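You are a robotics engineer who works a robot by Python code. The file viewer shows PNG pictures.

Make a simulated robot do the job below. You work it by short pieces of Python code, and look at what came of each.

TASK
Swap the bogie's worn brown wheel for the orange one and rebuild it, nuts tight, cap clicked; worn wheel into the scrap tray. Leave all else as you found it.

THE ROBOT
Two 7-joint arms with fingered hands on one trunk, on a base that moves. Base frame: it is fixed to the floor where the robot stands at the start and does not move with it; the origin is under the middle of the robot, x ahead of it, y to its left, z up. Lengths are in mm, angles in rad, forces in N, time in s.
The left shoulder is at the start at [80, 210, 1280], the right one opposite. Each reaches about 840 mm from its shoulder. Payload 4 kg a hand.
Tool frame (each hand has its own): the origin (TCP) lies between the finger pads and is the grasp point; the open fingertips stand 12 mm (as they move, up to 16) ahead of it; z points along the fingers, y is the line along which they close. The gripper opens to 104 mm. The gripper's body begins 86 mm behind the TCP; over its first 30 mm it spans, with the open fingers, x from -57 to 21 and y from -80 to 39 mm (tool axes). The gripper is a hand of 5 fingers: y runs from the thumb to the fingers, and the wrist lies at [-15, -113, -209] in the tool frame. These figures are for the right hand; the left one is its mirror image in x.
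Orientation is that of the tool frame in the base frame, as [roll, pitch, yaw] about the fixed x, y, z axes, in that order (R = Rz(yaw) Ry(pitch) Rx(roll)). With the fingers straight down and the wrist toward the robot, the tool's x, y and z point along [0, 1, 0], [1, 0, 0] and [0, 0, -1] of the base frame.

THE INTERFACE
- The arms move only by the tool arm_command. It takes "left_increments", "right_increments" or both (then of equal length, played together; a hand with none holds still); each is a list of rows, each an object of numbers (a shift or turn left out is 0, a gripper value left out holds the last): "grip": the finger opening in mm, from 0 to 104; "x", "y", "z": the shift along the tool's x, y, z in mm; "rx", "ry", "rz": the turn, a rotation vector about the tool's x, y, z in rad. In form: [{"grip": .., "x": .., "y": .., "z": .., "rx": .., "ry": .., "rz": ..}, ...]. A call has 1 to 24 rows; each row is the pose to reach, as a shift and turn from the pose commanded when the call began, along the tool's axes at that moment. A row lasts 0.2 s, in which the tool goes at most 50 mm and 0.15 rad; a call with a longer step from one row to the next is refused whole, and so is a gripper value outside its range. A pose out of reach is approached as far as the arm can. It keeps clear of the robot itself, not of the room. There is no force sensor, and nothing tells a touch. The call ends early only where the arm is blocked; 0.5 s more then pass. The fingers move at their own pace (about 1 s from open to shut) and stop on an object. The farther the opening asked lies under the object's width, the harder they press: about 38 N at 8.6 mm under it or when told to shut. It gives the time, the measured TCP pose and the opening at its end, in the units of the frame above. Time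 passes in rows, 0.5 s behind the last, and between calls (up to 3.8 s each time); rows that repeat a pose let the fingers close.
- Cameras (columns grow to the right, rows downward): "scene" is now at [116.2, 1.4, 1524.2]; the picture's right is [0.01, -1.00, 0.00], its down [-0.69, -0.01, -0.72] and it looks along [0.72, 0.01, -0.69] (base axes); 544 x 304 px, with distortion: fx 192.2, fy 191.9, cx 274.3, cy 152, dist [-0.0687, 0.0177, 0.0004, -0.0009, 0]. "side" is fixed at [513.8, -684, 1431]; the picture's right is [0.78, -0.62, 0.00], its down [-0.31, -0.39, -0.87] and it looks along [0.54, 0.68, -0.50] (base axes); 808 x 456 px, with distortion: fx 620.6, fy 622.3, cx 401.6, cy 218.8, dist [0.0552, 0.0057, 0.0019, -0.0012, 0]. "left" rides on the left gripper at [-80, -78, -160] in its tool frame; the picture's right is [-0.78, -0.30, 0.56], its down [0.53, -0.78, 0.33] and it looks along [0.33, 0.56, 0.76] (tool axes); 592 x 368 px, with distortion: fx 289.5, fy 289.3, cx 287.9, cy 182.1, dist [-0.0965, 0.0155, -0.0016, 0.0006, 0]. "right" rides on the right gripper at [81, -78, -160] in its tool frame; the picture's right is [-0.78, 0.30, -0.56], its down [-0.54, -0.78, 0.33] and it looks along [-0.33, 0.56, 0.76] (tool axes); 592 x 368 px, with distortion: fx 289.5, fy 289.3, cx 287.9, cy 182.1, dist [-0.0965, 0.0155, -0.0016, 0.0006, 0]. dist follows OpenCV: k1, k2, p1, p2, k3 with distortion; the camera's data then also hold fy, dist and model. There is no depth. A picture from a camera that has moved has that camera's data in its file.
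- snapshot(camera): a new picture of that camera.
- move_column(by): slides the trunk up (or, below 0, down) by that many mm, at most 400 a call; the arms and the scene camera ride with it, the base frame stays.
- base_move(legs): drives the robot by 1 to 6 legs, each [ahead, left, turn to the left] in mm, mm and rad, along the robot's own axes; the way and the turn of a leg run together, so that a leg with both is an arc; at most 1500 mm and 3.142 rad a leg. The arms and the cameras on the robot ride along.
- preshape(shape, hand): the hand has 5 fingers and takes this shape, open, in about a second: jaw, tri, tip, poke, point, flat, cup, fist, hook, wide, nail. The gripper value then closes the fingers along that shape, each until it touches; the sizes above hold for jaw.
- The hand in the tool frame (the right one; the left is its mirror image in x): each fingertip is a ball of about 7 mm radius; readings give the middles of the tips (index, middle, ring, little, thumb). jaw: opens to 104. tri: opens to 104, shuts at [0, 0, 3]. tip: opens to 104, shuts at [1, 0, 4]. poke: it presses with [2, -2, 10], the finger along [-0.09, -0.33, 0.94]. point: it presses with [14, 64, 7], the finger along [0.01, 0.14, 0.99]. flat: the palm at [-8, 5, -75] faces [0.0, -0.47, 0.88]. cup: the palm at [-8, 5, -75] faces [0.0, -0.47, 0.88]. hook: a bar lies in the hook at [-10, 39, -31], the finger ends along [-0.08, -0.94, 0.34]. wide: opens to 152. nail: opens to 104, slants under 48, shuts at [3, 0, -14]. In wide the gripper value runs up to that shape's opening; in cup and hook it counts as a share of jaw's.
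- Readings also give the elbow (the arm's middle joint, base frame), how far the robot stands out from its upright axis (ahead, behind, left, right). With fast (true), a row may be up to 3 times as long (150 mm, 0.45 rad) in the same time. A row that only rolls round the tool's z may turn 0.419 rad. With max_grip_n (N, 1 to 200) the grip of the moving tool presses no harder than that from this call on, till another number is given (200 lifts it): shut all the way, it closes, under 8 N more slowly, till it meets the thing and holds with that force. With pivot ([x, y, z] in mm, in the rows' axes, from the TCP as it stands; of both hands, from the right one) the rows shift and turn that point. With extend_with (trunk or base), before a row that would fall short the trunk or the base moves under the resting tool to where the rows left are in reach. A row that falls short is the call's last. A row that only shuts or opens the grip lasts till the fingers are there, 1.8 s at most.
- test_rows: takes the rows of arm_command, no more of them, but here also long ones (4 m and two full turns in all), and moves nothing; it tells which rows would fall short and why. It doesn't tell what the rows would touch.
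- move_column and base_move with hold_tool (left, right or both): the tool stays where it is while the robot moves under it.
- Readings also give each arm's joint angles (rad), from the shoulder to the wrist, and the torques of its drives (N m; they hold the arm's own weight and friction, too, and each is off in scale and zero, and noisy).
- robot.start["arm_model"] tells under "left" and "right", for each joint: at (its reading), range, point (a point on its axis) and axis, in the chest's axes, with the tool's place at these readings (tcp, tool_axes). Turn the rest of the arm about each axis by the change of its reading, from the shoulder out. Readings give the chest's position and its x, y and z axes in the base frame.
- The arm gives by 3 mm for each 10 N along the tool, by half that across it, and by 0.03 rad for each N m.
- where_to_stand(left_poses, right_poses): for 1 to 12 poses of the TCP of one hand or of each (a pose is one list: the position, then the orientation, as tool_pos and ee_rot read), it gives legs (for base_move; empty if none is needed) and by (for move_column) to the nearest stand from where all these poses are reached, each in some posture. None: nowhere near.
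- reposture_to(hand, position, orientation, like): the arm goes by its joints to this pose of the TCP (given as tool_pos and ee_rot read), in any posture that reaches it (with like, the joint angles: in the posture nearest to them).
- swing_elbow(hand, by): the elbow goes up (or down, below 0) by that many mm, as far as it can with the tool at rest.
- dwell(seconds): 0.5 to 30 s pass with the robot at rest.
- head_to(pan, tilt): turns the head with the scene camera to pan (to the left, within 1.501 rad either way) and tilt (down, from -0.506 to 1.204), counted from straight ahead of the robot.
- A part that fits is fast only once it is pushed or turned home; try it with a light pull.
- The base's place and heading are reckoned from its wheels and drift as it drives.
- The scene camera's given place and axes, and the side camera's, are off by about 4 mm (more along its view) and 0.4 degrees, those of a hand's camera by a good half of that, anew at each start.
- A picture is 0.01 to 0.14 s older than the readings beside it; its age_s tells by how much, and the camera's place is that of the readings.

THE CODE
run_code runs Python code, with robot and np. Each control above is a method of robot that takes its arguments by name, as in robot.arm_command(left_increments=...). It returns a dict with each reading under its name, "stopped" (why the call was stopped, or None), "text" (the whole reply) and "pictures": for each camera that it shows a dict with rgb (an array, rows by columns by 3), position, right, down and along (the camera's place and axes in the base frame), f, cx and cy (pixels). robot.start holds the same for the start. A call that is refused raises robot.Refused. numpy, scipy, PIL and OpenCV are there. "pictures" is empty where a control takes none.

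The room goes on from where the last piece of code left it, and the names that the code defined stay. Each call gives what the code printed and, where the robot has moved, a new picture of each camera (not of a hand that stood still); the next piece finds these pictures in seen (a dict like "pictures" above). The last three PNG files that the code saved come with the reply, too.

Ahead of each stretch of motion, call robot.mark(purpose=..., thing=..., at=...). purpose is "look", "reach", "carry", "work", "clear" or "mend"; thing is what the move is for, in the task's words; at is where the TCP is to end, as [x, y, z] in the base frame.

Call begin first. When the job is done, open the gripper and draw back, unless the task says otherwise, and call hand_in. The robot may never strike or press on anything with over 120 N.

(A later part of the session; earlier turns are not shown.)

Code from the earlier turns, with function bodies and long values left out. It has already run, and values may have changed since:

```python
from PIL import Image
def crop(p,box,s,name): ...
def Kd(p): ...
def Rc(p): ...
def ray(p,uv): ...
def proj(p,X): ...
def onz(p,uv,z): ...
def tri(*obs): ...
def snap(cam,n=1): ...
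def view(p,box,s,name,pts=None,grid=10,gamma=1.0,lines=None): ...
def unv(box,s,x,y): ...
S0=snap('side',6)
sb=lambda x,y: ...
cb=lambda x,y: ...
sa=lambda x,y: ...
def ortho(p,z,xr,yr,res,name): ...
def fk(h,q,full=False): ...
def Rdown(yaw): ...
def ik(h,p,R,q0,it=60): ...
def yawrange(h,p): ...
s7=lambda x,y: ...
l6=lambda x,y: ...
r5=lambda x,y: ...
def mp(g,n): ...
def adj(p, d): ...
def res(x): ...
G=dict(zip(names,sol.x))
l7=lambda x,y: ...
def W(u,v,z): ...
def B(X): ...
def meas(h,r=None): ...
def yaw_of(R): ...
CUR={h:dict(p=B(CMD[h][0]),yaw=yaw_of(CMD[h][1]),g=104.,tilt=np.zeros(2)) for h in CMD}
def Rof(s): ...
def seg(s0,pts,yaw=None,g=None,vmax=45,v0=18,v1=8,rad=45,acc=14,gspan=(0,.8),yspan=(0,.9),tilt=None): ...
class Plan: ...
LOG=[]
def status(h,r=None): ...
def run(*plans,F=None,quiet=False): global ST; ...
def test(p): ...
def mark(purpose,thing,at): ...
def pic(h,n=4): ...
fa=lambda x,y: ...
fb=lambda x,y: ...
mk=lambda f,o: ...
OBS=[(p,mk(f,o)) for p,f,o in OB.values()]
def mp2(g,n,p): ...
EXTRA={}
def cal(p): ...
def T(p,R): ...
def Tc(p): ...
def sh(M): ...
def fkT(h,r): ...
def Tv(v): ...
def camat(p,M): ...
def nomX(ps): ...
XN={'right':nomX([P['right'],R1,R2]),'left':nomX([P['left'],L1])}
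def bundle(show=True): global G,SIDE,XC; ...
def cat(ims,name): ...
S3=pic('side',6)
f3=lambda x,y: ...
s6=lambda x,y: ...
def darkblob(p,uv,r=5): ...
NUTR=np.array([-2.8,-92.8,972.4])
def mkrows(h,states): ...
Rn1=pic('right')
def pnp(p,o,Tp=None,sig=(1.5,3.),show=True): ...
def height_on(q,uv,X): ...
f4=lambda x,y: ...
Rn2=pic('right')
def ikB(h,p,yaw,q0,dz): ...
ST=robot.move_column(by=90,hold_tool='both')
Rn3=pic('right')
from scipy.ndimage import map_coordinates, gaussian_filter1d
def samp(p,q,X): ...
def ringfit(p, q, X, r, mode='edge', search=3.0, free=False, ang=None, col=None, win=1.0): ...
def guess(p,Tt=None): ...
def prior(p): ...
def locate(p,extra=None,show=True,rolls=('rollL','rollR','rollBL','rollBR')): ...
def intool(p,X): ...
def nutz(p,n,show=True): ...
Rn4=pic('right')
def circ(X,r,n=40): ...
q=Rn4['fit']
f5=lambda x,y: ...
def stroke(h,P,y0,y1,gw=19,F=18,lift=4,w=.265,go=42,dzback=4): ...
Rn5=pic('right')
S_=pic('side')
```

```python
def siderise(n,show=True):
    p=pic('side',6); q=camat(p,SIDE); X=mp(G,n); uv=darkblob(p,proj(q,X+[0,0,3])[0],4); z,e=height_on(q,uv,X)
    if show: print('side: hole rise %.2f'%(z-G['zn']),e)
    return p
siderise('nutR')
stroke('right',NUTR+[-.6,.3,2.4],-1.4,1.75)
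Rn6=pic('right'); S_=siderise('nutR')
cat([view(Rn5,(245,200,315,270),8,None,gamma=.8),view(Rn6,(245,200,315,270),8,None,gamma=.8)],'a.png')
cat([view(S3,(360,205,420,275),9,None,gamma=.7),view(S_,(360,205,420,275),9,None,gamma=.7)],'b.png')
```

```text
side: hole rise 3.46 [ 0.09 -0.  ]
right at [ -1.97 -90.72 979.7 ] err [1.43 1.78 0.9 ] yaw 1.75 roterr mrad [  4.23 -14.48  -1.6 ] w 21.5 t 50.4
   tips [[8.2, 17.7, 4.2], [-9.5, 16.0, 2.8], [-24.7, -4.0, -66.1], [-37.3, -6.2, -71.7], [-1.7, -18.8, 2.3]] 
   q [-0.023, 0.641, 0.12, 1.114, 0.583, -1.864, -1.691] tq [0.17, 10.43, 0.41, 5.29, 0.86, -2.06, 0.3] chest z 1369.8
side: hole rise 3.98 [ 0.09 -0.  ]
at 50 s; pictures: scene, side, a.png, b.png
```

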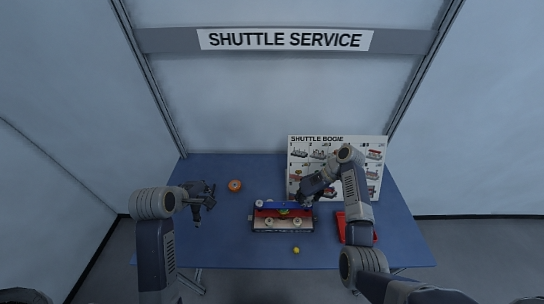

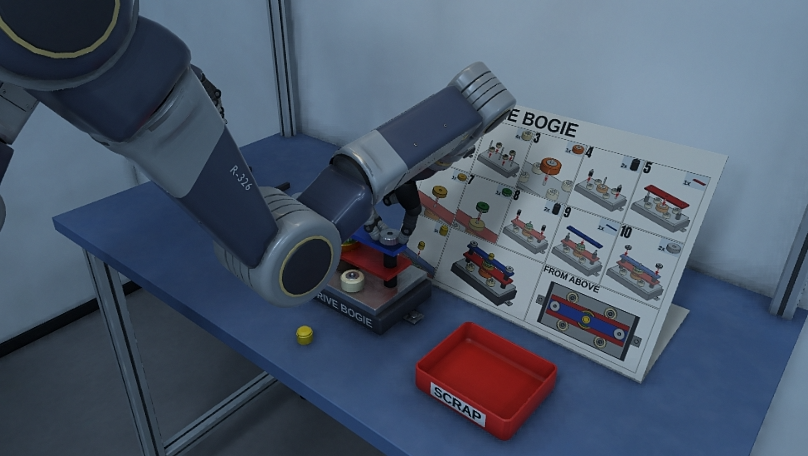

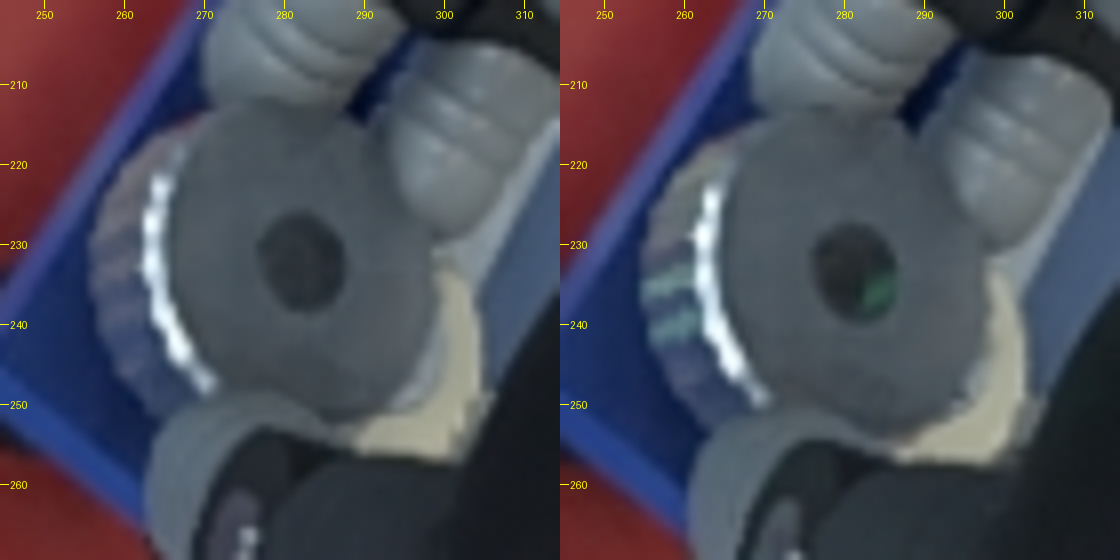

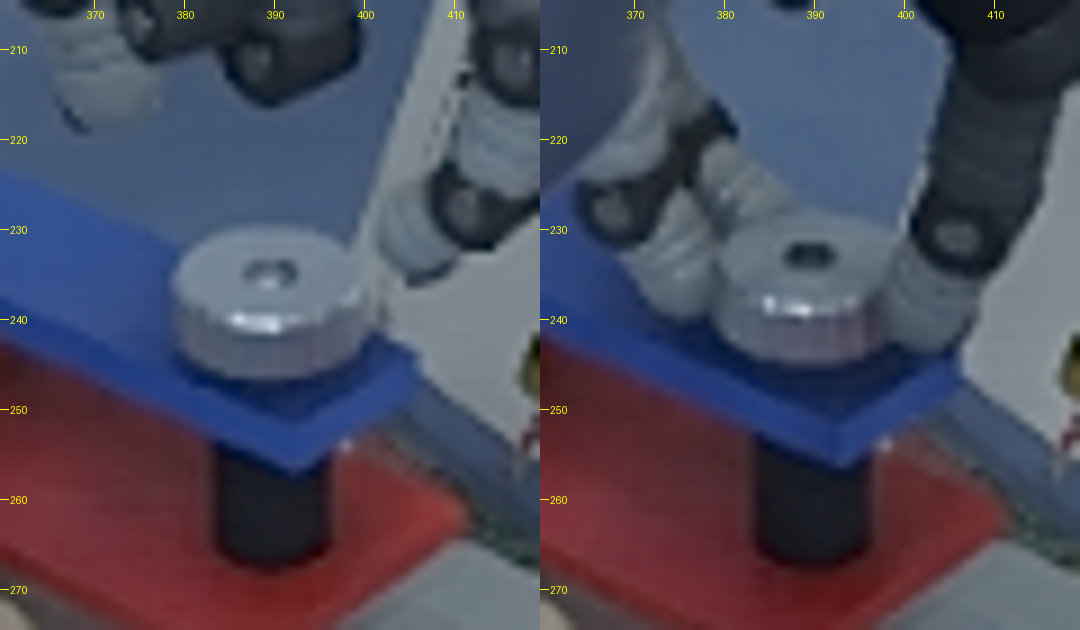

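```python
def camgap(h,q):
    x,R,pts,axs=fk(h,q,True); c=x+R@XN[h][:3,3]; a=pts[4]; d=axs[4]; v=c-a; return round(float(np.linalg.norm(v-d*(v@d))),1),round(float((c-pts[5])@d),1)
for h,s,rr in LOG: print(h,s['p'],round(s['yaw'],2),s['g'],camgap(h,rr[h+'_joint angles']),rr[h+'_joint angles'][4:],rr[h+'_joint torques'])
Image.fromarray(Rn6['rgb']).resize((1184,736)).save('a.png')
view(pic('scene'),(280,130,400,250),7,'b.png',gamma=.7)
```

```text
right [   0.    0. 1008.] 0.0 48.0 (108.6, 33.8) [-0.187, -1.7, 0.468] [-0.33, 10.03, 0.89, 4.22, -0.32, 0.69, -0.05]
right [ -0.8  -0.2 971.6] 0.0 0 (105.5, 42.6) [-0.206, -1.59, 0.489] [-0.56, 8.71, 0.27, 4.62, -0.17, 0.37, -0.02]
right [  -0.8   -0.2 1003.6] 0.0 0.0 (108.3, 34.9) [-0.19, -1.684, 0.469] [-0.23, 9.54, 0.7, 4.36, -0.32, 0.69, -0.03]
right [-135.  -50.  863.] 0.0 0.0 (93.6, 64.7) [-0.374, -1.211, 0.517] [-0.4, 2.01, -0.37, 6.13, -0.42, 0.72, -0.02]
right [-135.  -50.  863.] 0.0 40 (93.6, 64.7) [-0.372, -1.211, 0.517] [-0.18, 2.56, -0.07, 5.87, -0.41, 0.73, 0.0]
right [  -0.9  -93.3 1001.6] -1.5 50.0 (89.3, 70.6) [-1.342, -1.873, 1.33] [-0.71, 11.54, -3.34, 3.8, -0.93, 0.32, -0.04]
right [ -2.8 -92.8 972.4] -1.5 0 (84.6, 76.1) [-1.323, -1.819, 1.377] [-0.27, 10.19, -3.07, 3.5, -1.0, 0.32, 0.06]
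right [ -2.8 -92.8 972.4] 2.3 0 (28.9, -110.1) [1.218, -2.016, -1.815] [4.85, 17.52, 3.63, 3.01, -1.51, 0.1, -0.15]
right [ -2.8 -92.8 996.4] -1.2 48 (99.7, 54.9) [-0.859, -2.012, 1.215] [0.31, 11.13, -1.12, 4.47, -0.82, 0.25, -0.04]
right [ -2.8 -92.8 976.9] 1.7 19.0 (34.1, -108.6) [0.607, -1.843, -1.646] [-0.6, 12.0, 0.18, 5.64, 1.24, -1.54, 0.28]
right [ -3.1 -92.5 974.4] -1.4 42.0 (85.8, 74.7) [-0.789, -1.859, 1.62] [-0.51, 10.47, -0.8, 4.54, -0.76, 0.03, 0.06]
right [ -3.1 -92.5 978.4] 1.75 19.0 (33.2, -108.9) [0.593, -1.866, -1.688] [-1.01, 11.85, 0.03, 5.59, 1.27, -1.62, 0.27]
right [ -3.4 -92.5 974.8] -1.4 42.0 (85.1, 75.5) [-0.803, -1.85, 1.611] [0.42, 10.76, -1.19, 4.57, -0.82, 0.08, -0.05]
right [ -3.4 -92.5 978.8] 1.75 19.0 (33.5, -108.8) [0.583, -1.864, -1.691] [0.17, 10.43, 0.41, 5.29, 0.86, -2.06, 0.3]
at 50 s; pictures: a.png, b.png
```

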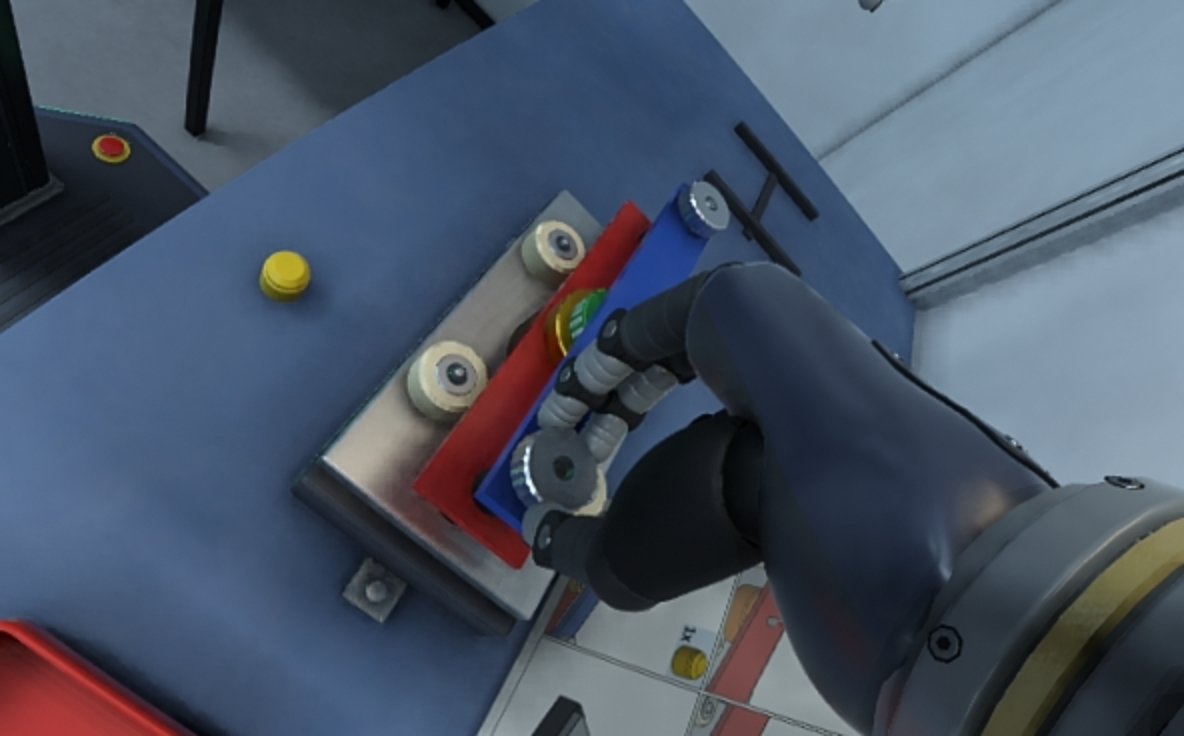

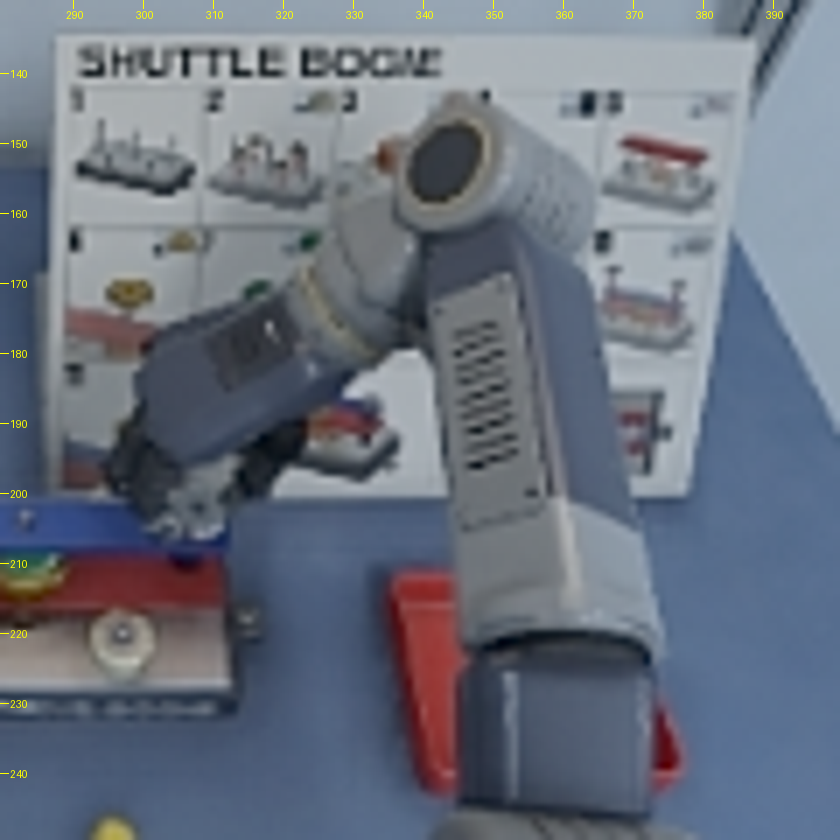

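```python
ch=np.array(ST['chest position']); CA=np.array(ST['chest axes']).T
def sweep(h,P,ys,q):
    s=[]
    for y in ys:
        q,ok=ikB(h,P,y,q,0); x,R,pts,axs=fk(h,q,True); s.append(f'{y:.1f}: gap {camgap(h,q)} j6 {q[5]:.2f} j7 {q[6]:.2f} elbow {B(ch+CA@pts[3])}'+('' if ok else ' !'))
    print('\n'.join(s[::2])); return q
q=sweep('right',NUTR,np.arange(1.7,-2.31,-.1),np.array(ST['right_joint angles']))
```

```text
1.7: gap (35.4, -108.2) j6 -1.83 j7 -1.66 elbow [-264.74 -172.38 1114.87]
1.5: gap (42.3, -105.7) j6 -1.76 j7 -1.50 elbow [-283.66 -168.49 1104.08]
1.3: gap (55.5, -99.4) j6 -1.67 j7 -1.33 elbow [-303.4  -164.69 1094.71]
1.1: gap (71.3, -88.7) j6 -1.58 j7 -1.15 elbow [-323.44 -161.59 1086.92]
0.9: gap (87.1, -73.2) j6 -1.48 j7 -0.95 elbow [-342.99 -159.61 1080.83]
0.7: gap (100.7, -53.1) j6 -1.38 j7 -0.74 elbow [-360.89 -158.88 1076.44]
0.5: gap (110.0, -29.0) j6 -1.30 j7 -0.50 elbow [-375.71 -159.12 1073.62]
0.3: gap (113.7, -2.8) j6 -1.25 j7 -0.23 elbow [-386.08 -159.56 1072.09]
0.1: gap (111.4, 23.0) j6 -1.23 j7 0.05 elbow [-391.06 -159.15 1071.52]
-0.1: gap (104.1, 45.9) j6 -1.26 j7 0.32 elbow [-390.46 -156.8  1071.75]
-0.3: gap (94.0, 64.0) j6 -1.33 j7 0.57 elbow [-384.82 -151.72 1072.83]
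-0.5: gap (84.2, 76.5) j6 -1.42 j7 0.80 elbow [-375.2  -143.71 1075.07]
-0.7: gap (77.3, 83.5) j6 -1.52 j7 1.01 elbow [-362.78 -133.11 1078.82]
-0.9: gap (74.8, 85.7) j6 -1.62 j7 1.19 elbow [-348.56 -120.62 1084.39]
-1.1: gap (76.7, 84.1) j6 -1.71 j7 1.37 elbow [-333.26 -107.14 1091.95]
-1.3: gap (81.4, 79.5) j6 -1.80 j7 1.54 elbow [-317.3   -93.57 1101.56]
-1.5: gap (87.5, 72.7) j6 -1.88 j7 1.70 elbow [-300.89  -80.82 1113.13]
-1.7: gap (94.0, 64.1) j6 -1.94 j7 1.87 elbow [-284.14  -69.72 1126.49]
-1.9: gap (98.8, 56.5) j6 -1.97 j7 2.03 elbow [-269.8   -52.51 1144.02]
-2.1: gap (102.3, 49.8) j6 -1.97 j7 2.18 elbow [-255.24  -33.12 1167.19]
-2.3: gap (106.4, 40.3) j6 -1.97 j7 2.35 elbow [-237.82  -23.27 1191.13]
at 50 s; pictures: none, as the robot has not moved
```

```python
stroke('right',NUTR+[-.5,.3,3.0],-1.7,1.1)
Rn7=pic('right'); S_=siderise('nutR'); print(camgap('right',ST['right_joint angles']))
cat([view(Rn6,(245,200,315,270),8,None,gamma=.8),view(Rn7,(245,200,315,270),8,None,gamma=.8)],'a.png')
cat([view(S3,(360,205,420,275),9,None,gamma=.7),view(S_,(360,205,420,275),9,None,gamma=.7)],'b.png')
```

```text
right at [ -3.03 -92.74 978.4 ] err [ 0.27 -0.24 -1.  ] yaw 1.1 roterr mrad [-1.89 -2.4  -3.8 ] w 22.9 t 58.2
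   tips [[9.1, 17.6, 3.8], [-8.7, 18.2, 3.5], [-25.2, -3.9, -65.6], [-37.3, -5.8, -70.3], [-0.8, -17.8, 1.2]] 
   q [-0.106, 0.414, 0.218, 1.449, 0.511, -1.592, -1.134] tq [-0.3, 9.41, -0.22, 7.27, 1.27, -0.62, 0.13] chest z 1369.1
side: hole rise 5.06 [-1.85  0.02]
(70.9, -89.0)
at 58 s; pictures: scene, right, side, a.png, b.png
```

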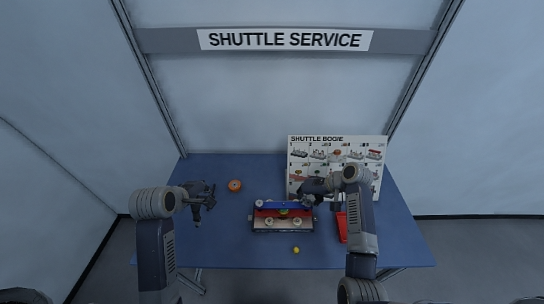

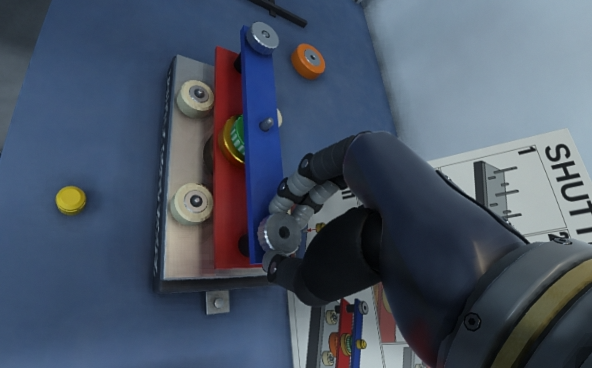

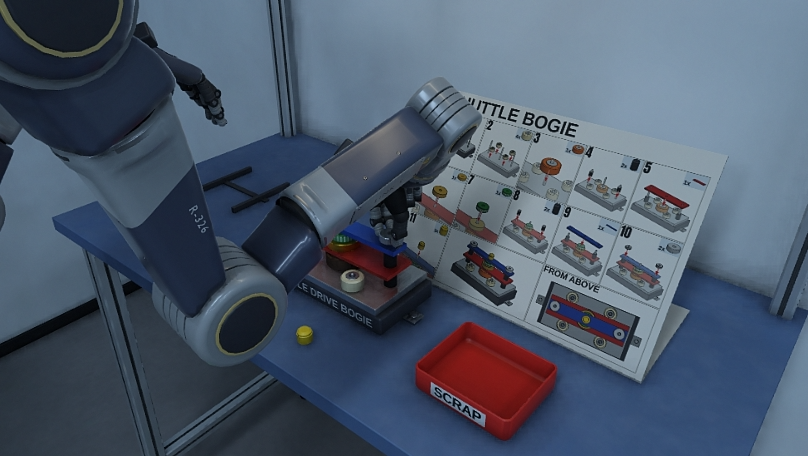

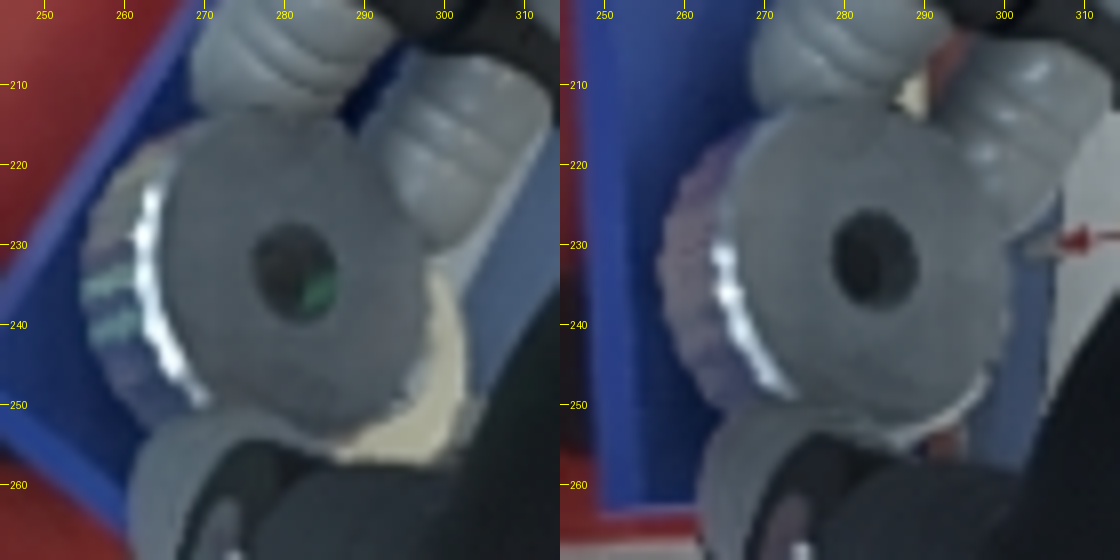

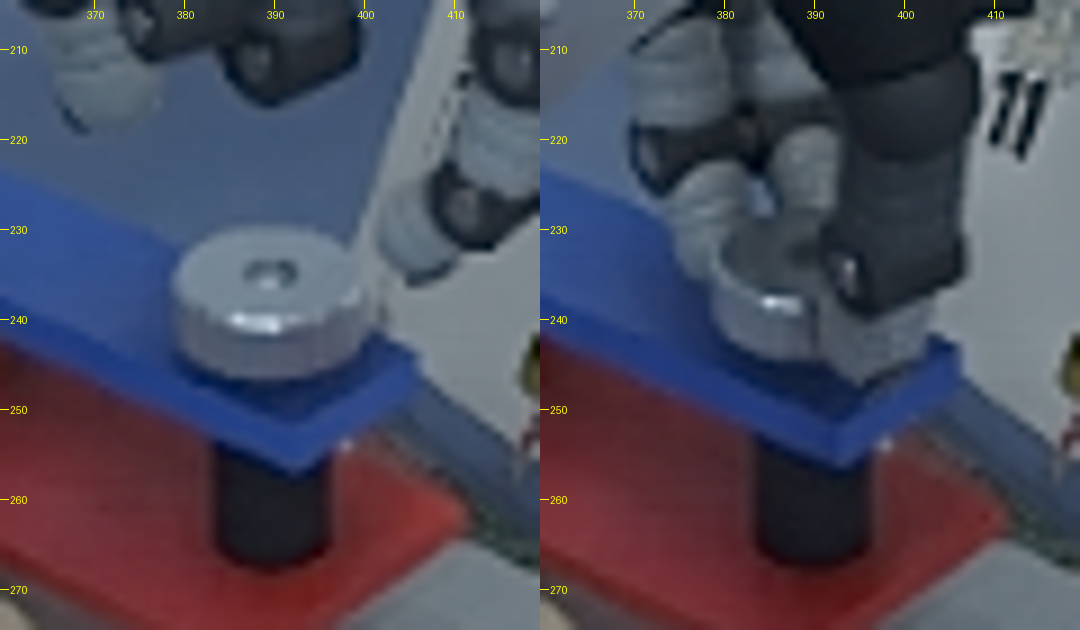

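```python
LMS={'rollL':(9.65,'dark'),'rollR':(9.65,'dark'),'rollBL':(9.65,'dark'),'rollBR':(9.65,'dark'),'nutL':(3.62,'dark')}
def locate(p,extra=None,show=True,skip=()):
    Tp=prior(p); q=guess(p,Tp)
    for it,se in enumerate((2.5,1.)):
        o=dict(extra or {})
        for n,(r_,mode) in LMS.items():
            X=mp2(G,n,p); uv=proj(q,X)[0]; v=X-q['position']
            if n in skip or v@q['along']<.6*np.linalg.norm(v) or not(0<uv[0]<592 and 0<uv[1]<368): continue
            f=ringfit(p,q,X,r_,mode,search=se)
            if f['frac']<.5 and n.startswith('roll'):
                f=ringfit(p,q,X,r_+.1,'out',search=se,col=(.5,.5,-.6))
            if f['frac']>=.5: o[n]=f['uv']
        if not o: p['Tt']=Tp; p['fit']=q; p['lm']={}; print('no landmarks; prior',B(Tp[:3,3])); return q
        q=pnp(p,o,Tp,sig=(1.0,1.8),show=show and it==1)
    p['lm']=o; return q
def holez(p,n,rise):
    q=p['fit']; X=mp(G,n); f=ringfit(p,q,X+[0,0,rise],3.9,'out',search=4); z,e=height_on(q,f['uv'],X)
    print('hole top rise %.2f'%(z-G['zn']),'side res px',e,'frac %.2f'%f['frac'],'nut top in tool',intool(p,[X[0],X[1],z])); return z-G['zn']
locate(Rn7); holez(Rn7,'nutR',4)
stroke('right',NUTR+[-.5,.3,3.7],-1.7,1.1)
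Rn8=pic('right'); locate(Rn8); holez(Rn8,'nutR',5); S_=pic('side')
cat([view(Rn7,(245,200,315,270),8,None,gamma=.8),view(Rn8,(245,200,315,270),8,None,gamma=.8)],'a.png')
cat([view(S3,(360,205,420,275),9,None,gamma=.7),view(S_,(360,205,420,275),9,None,gamma=.7)],'b.png')
```

```text
pnp tool at [ -3.92 -92.28 977.85] res px {'rollL': [0.1, -0.2], 'rollR': [0.0, 0.1], 'nutL': [-0.2, 0.0]}
hole top rise 3.67 side res px [0.37 1.06] frac 0.39 nut top in tool [ 0.2   1.07 -1.35]
right at [ -1.71 -92.32 978.6 ] err [ 1.59  0.18 -1.5 ] yaw 1.1 roterr mrad [ 0.47 -6.98 -1.79] w 21.5 t 65.4
   tips [[9.4, 18.4, 3.7], [-9.4, 18.5, 4.8], [-24.7, -3.6, -66.1], [-36.4, -5.1, -70.3], [-1.4, -17.6, 2.8]] 
   q [-0.225, 0.428, 0.384, 1.452, 0.457, -1.614, -1.182] tq [-1.49, 8.63, -0.93, 5.34, 1.52, -0.89, 0.22] chest z 1370.4
pnp tool at [ -3.38 -92.12 978.72] res px {'rollL': [0.1, -0.3], 'rollR': [0.0, 0.2], 'nutL': [-0.2, -0.0]}
hole top rise 3.87 side res px [0.31 0.87] frac 0.51 nut top in tool [ 0.61  0.69 -0.67]
at 65 s; pictures: scene, side, a.png, b.png
```

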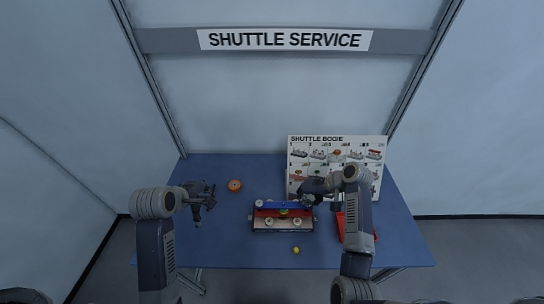

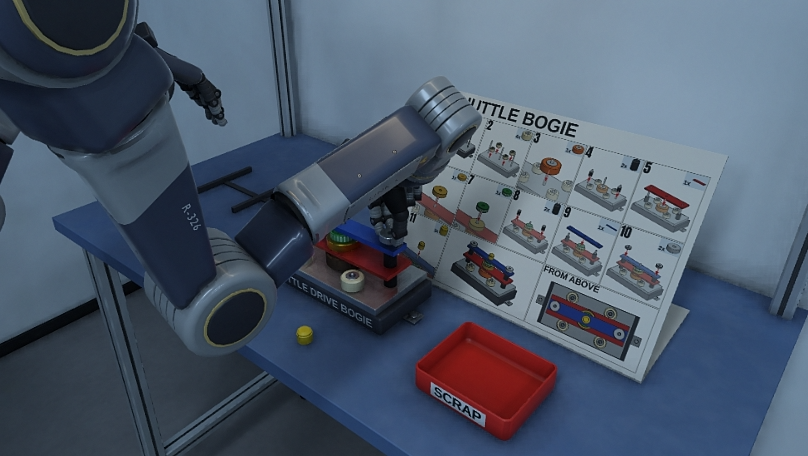

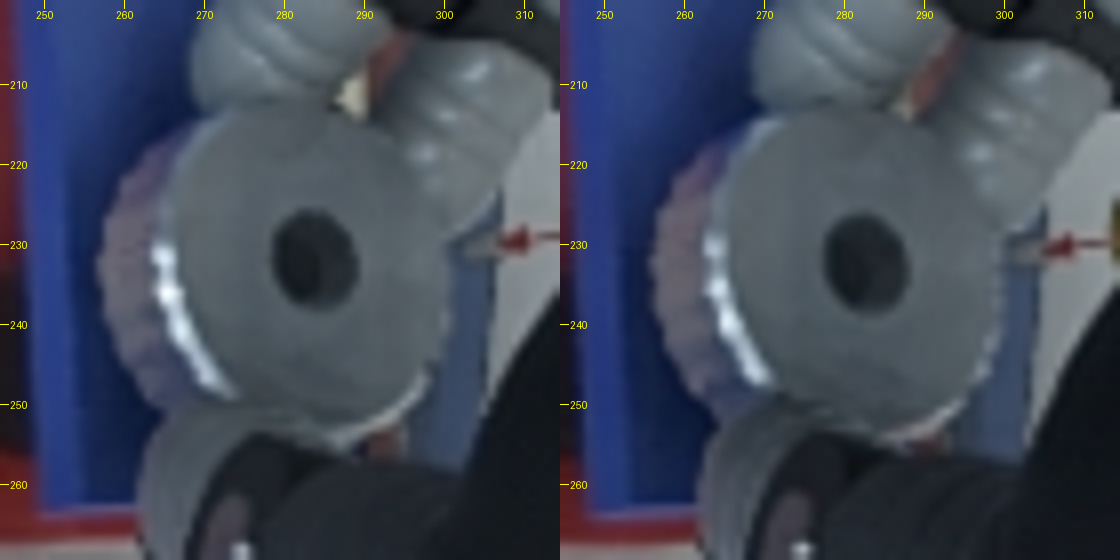

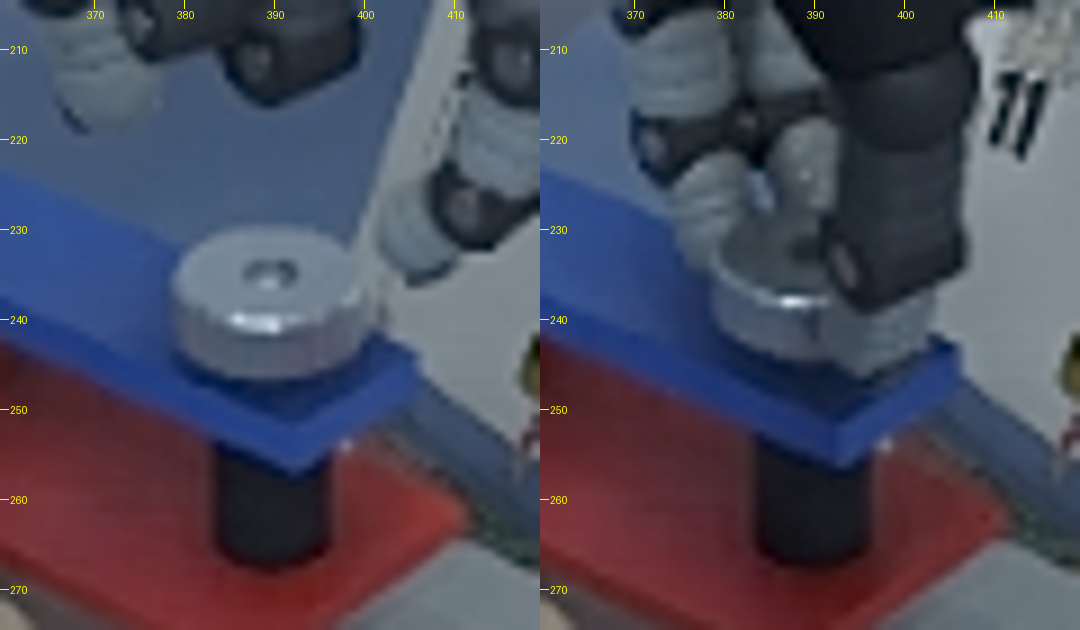

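```python
run(Plan('right').dz(5,v=2.5))
Rn9=pic('right'); locate(Rn9); holez(Rn9,'nutR',6); S_=pic('side')
cat([view(Rn8,(245,200,315,270),8,None,gamma=.8),view(Rn9,(245,200,315,270),8,None,gamma=.8)],'a.png')
cat([view(S3,(360,205,420,275),9,None,gamma=.7),view(S_,(360,205,420,275),9,None,gamma=.7)],'b.png')
```

```text
right at [ -3.72 -93.1  982.1 ] err [-0.42 -0.6  -3.  ] yaw 1.1 roterr mrad [ 1.41 -2.95  6.21] w 21.6 t 66.3
   tips [[9.4, 18.4, 3.7], [-10.7, 17.6, 4.4], [-24.7, -3.6, -66.1], [-36.4, -5.1, -70.3], [-1.4, -17.6, 2.8]] 
   q [-0.223, 0.431, 0.382, 1.457, 0.456, -1.628, -1.178] tq [-0.81, 12.21, -1.13, 7.77, 2.4, -0.95, 0.28] chest z 1370.4
pnp tool at [ -3.57 -92.43 980.  ] res px {'rollL': [0.2, -0.1], 'rollR': [-0.1, -0.0], 'nutL': [-0.1, 0.1]}
hole top rise 4.79 side res px [0.22 0.61] frac 0.49 nut top in tool [ 0.57  1.05 -0.31]
at 66 s; pictures: scene, side, a.png, b.png
```

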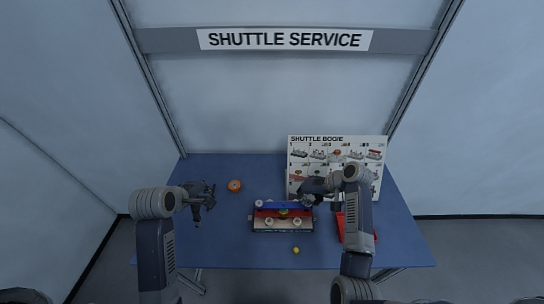

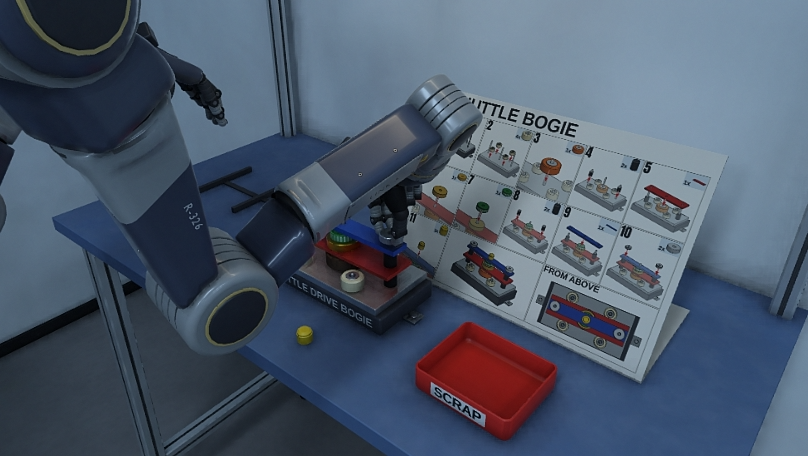

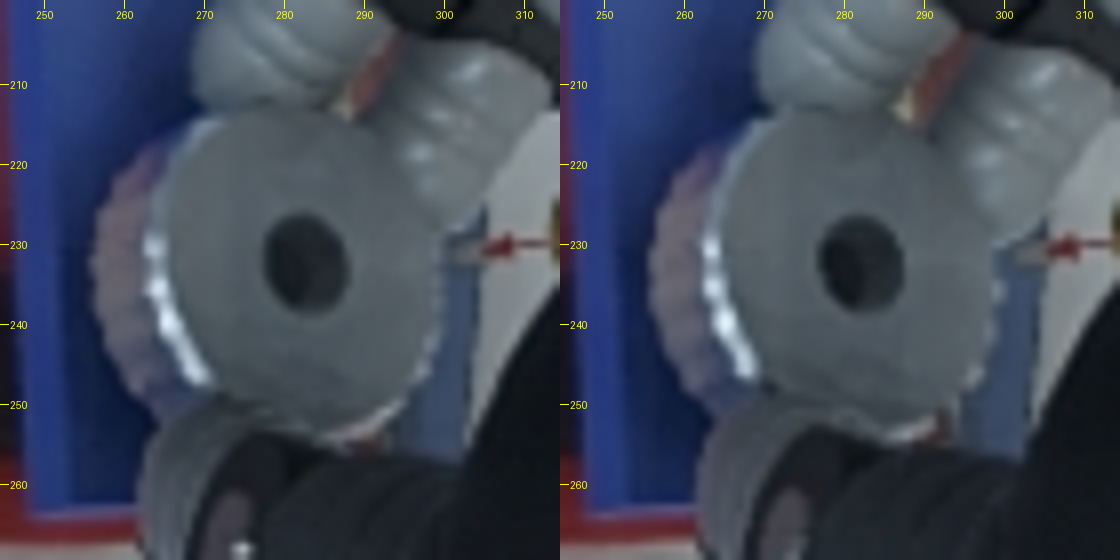

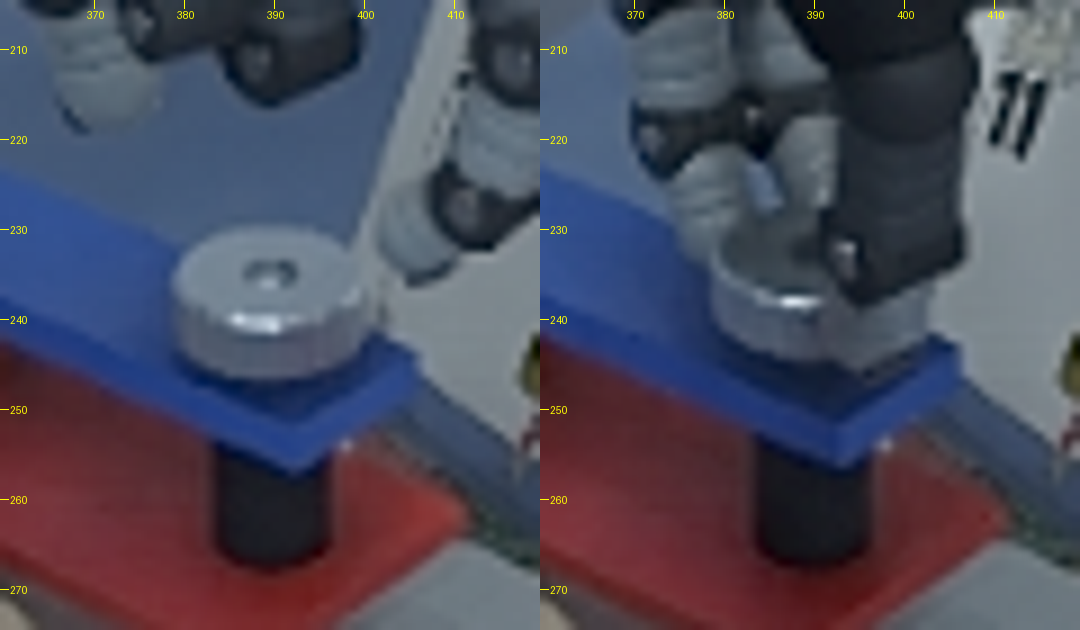

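```python
def vshift(a,b,box,rng=5):
    A=a['rgb'].astype(float); Bm=b['rgb'].astype(float); Y,X=np.mgrid[box[1]:box[3],box[0]:box[2]].astype(float); best=[]
    for d in np.arange(-rng,rng,.05):
        u=np.stack([map_coordinates(A[...,c],[Y+d/2,X],order=1) for c in range(3)],-1); v=np.stack([map_coordinates(Bm[...,c],[Y-d/2,X],order=1) for c in range(3)],-1)
        u=u-u.mean((0,1)); v=v-v.mean((0,1)); best.append(((u*v).sum()/np.sqrt((u*u).sum()*(v*v).sum()),d))
    c,d=max(best); return round(d*1.73,2),round(c,2)
Sprev=pic('side',6); rise=4.4; SS=[Sprev]
for k in range(2):
    stroke('right',NUTR+[-.7,.3,rise],-1.7,1.1)
    Sn=pic('side',6); d=vshift(Sprev,Sn,(381,234,390,247)); print('rise step',d); Sprev=Sn; SS.append(Sn); rise+=.67
    if d[0]>1.8 or d[1]<.8: break
cat([view(s,(370,215,410,260),9,None,gamma=.7) for s in SS],'b.png')
Rn9=pic('right'); view(Rn9,(245,200,315,270),8,'a.png',gamma=.8)
```

```text
right at [ -2.77 -92.49 980.2 ] err [ 0.73  0.01 -0.6 ] yaw 1.1 roterr mrad [-5.47 -5.08  5.19] w 21.6 t 73.6
   tips [[9.0, 18.2, 4.2], [-8.3, 17.6, 3.6], [-25.1, -4.4, -65.9], [-37.2, -5.7, -69.8], [-1.0, -19.1, 2.2]] 
   q [-0.272, 0.442, 0.445, 1.45, 0.422, -1.628, -1.199] tq [-0.26, 9.46, -0.69, 5.71, 0.87, -0.67, 0.16] chest z 1369.8
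rise step (np.float64(0.95), np.float64(0.94))
right at [ -2.62 -92.73 982.7 ] err [ 0.88 -0.23  1.23] yaw 1.1 roterr mrad [  0.86 -15.03  -0.75] w 23.2 t 81.0
   tips [[7.7, 18.2, 4.4], [-8.7, 17.2, 3.2], [-24.5, -4.2, -65.2], [-37.3, -5.6, -70.0], [0.3, -19.4, 2.6]] 
   q [-0.367, 0.459, 0.588, 1.463, 0.377, -1.644, -1.243] tq [-0.7, 8.75, -1.06, 4.85, 0.73, -0.74, 0.17] chest z 1368.7
rise step (np.float64(0.95), np.float64(0.58))
at 81 s; pictures: scene, side, b.png, a.png
```

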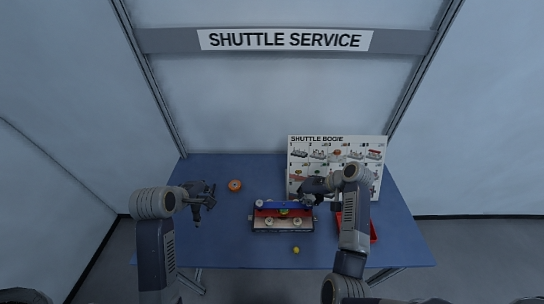

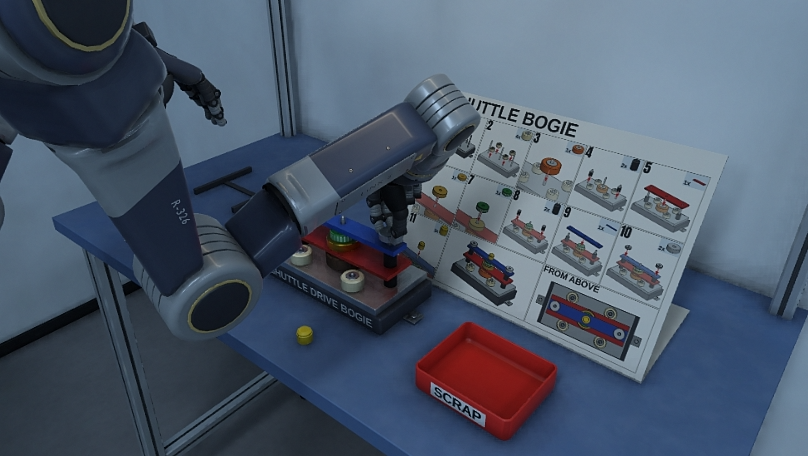

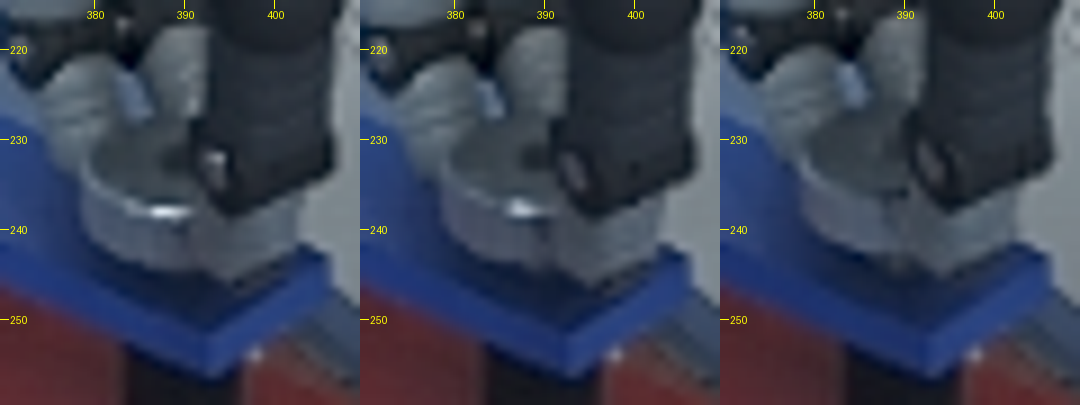

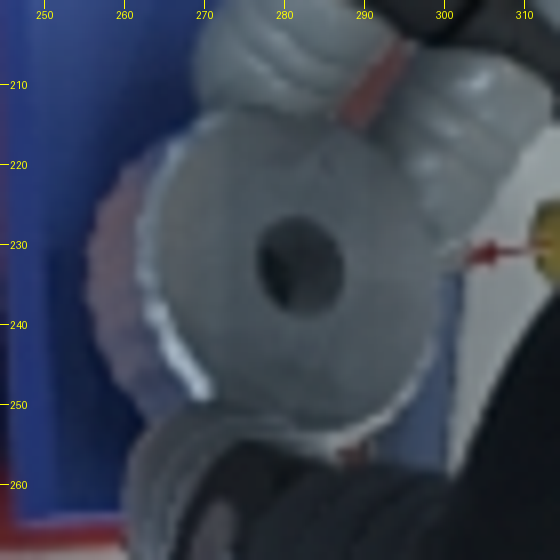

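```python
run(Plan('right').dz(6,v=3),F=10)
Rn10=pic('right'); Sn=pic('side',6)
cat([view(s,(370,210,410,260),9,None,gamma=.7) for s in SS[-1:]+[Sn]],'b.png')
cat([view(Rn9,(245,200,315,270),8,None,gamma=.8),view(Rn10,(245,200,315,270),8,None,gamma=.8)],'a.png')
```

```text
right at [ -4.05 -92.72 990.4 ] err [-0.55 -0.22  2.93] yaw 1.1 roterr mrad [ 0.5  -4.74  1.21] w 24.4 t 81.9
   tips [[7.7, 18.2, 4.4], [-9.4, 16.1, 2.1], [-24.5, -4.2, -65.2], [-37.3, -5.6, -70.0], [0.8, -20.2, 1.8]] 
   q [-0.363, 0.473, 0.585, 1.468, 0.37, -1.672, -1.229] tq [-0.01, 9.82, -1.34, 5.02, 0.76, 0.29, -0.04] chest z 1370.9
at 82 s; pictures: scene, right, side, b.png, a.png
```

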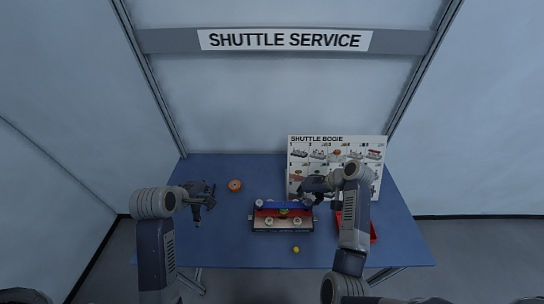

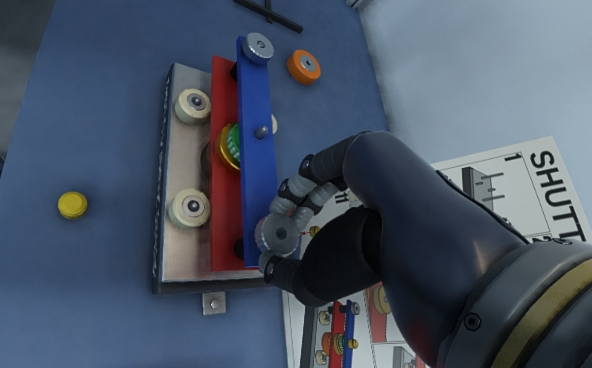

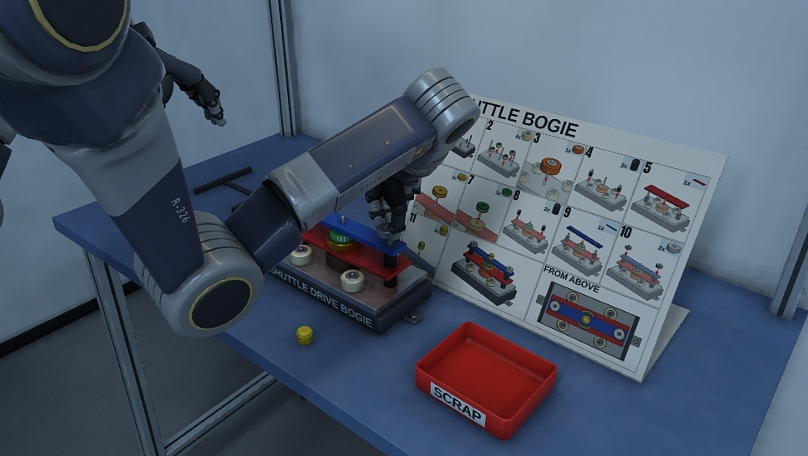

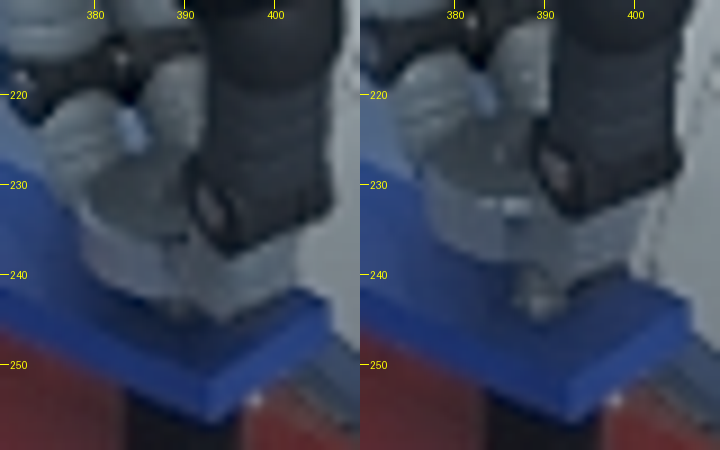

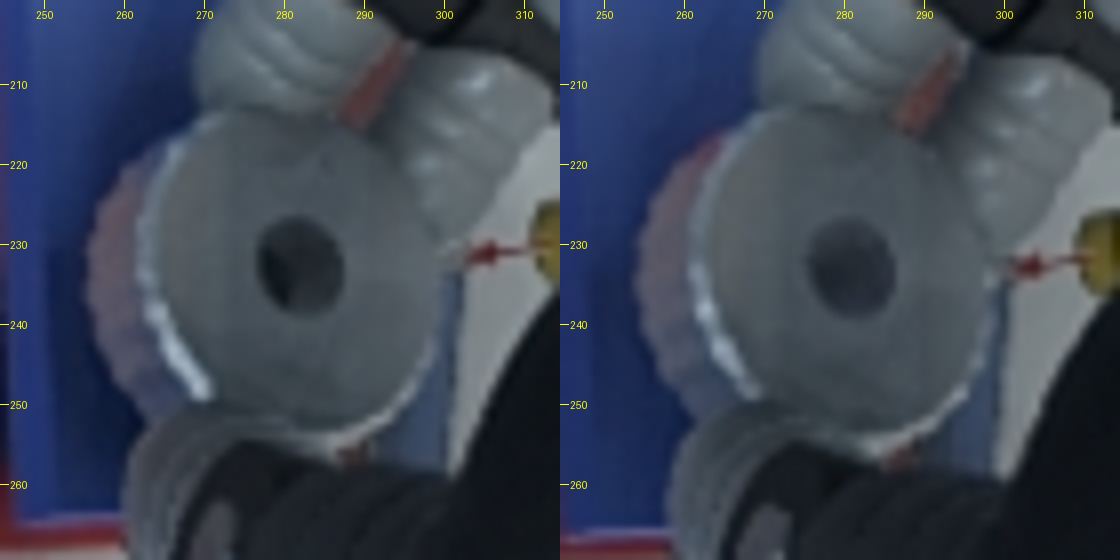

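```python
SA=camat(S0,SIDE); Xc=mp2(G,'capT',S0)
ims=[]
for z in (848,850,852): ims.append(view(S3,(290,320,320,352),12,None,gamma=.7,lines=[proj(SA,circ([Xc[0],Xc[1],z],11))]))
Xk=mp(G,'cap'); ims.append(view(S0,(327,203,357,235),12,None,gamma=.7,lines=[proj(SA,circ([Xk[0],Xk[1],G['zb']],11))]))
cat(ims,'a.png')
locate(Rn10); q=Rn10['fit']
z0=Rn10['Tt'][2,3]
f=ringfit(Rn10,q,Rn10['Tt'][:3,3],14.1,'edge',search=4); print(intool(Rn10,f['c']),f['frac'])
Xn=mp(G,'nutL'); cat([view(S0,(285,185,315,215),12,None,gamma=.7,lines=[proj(SA,circ([Xn[0],Xn[1],G['zn']-d],14.3)) for d in (0,h_)]) for h_ in (10,12,15)],'b.png')
```

```text
pnp tool at [ -5.27 -91.77 989.5 ] res px {'rollL': [0.2, -0.1], 'rollR': [-0.1, -0.1], 'nutL': [-0.2, 0.0]}
[ 1.6   0.68 -0.  ] 0.375
at 82 s; pictures: a.png, b.png
```

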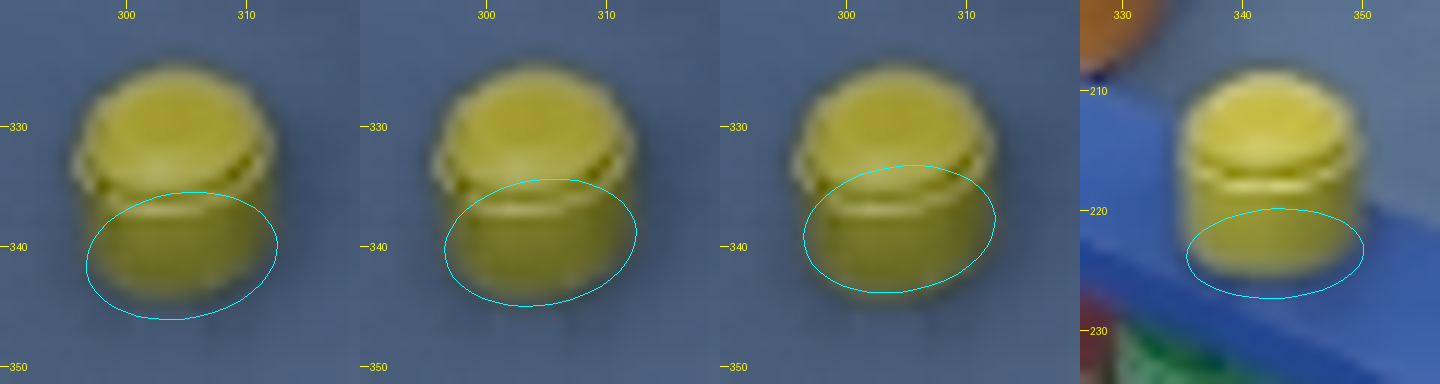

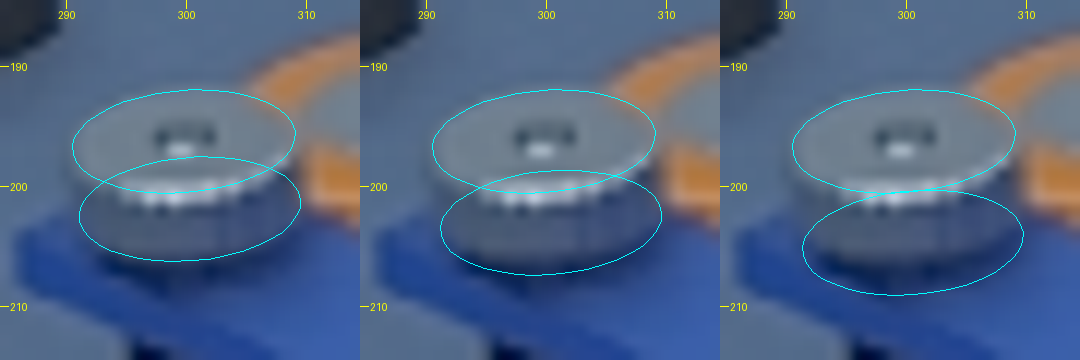

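```python
ZT=851.
NUTRT=np.array([-135,-110,864.5])
mark('carry','right nut',NUTRT)
c=CUR['right']['p']
pl=Plan('right').to(c+[0,0,30],(-135,-110,1010),NUTRT,yaw=0,rad=[18,75],v0=8,v1=4,acc=10,yspan=(.15,.85))
print(len(pl.rows)); test(pl); run(pl)
Rn11=pic('right'); S_=pic('side')
view(Rn11,(245,200,315,270),8,'a.png',gamma=.8)
u,v=proj(SA,W(*NUTRT))[0].astype(int); view(S_,(u-35,v-35,u+35,v+25),9,'b.png',gamma=.7)
```

```text
12
every row is in reach
right fingertips at the last pose, as now bent (base frame): [[857.0, -118.0, 861.0], [858.0, -135.0, 862.0], [842.0, -155.0, 930.0], [843.0, -167.0, 936.0], [821.0, -133.0, 863.0]]
right at [-136.39 -109.39  865.  ] err [-1.39  0.61  0.5 ] yaw 0.0 roterr mrad [ 0.   -5.59  0.2 ] w 22.5 t 85.0
   tips [[9.2, 17.6, 4.0], [-9.4, 16.1, 2.1], [-24.5, -4.2, -65.2], [-37.3, -5.6, -70.0], [1.7, -20.1, 3.2]] 
   q [-0.559, -0.339, 0.178, 1.78, -0.241, -0.852, 0.506] tq [-0.35, 1.12, 0.6, 6.63, -0.27, 0.79, -0.04] chest z 1370.9
at 85 s; pictures: scene, right, side, a.png, b.png
```

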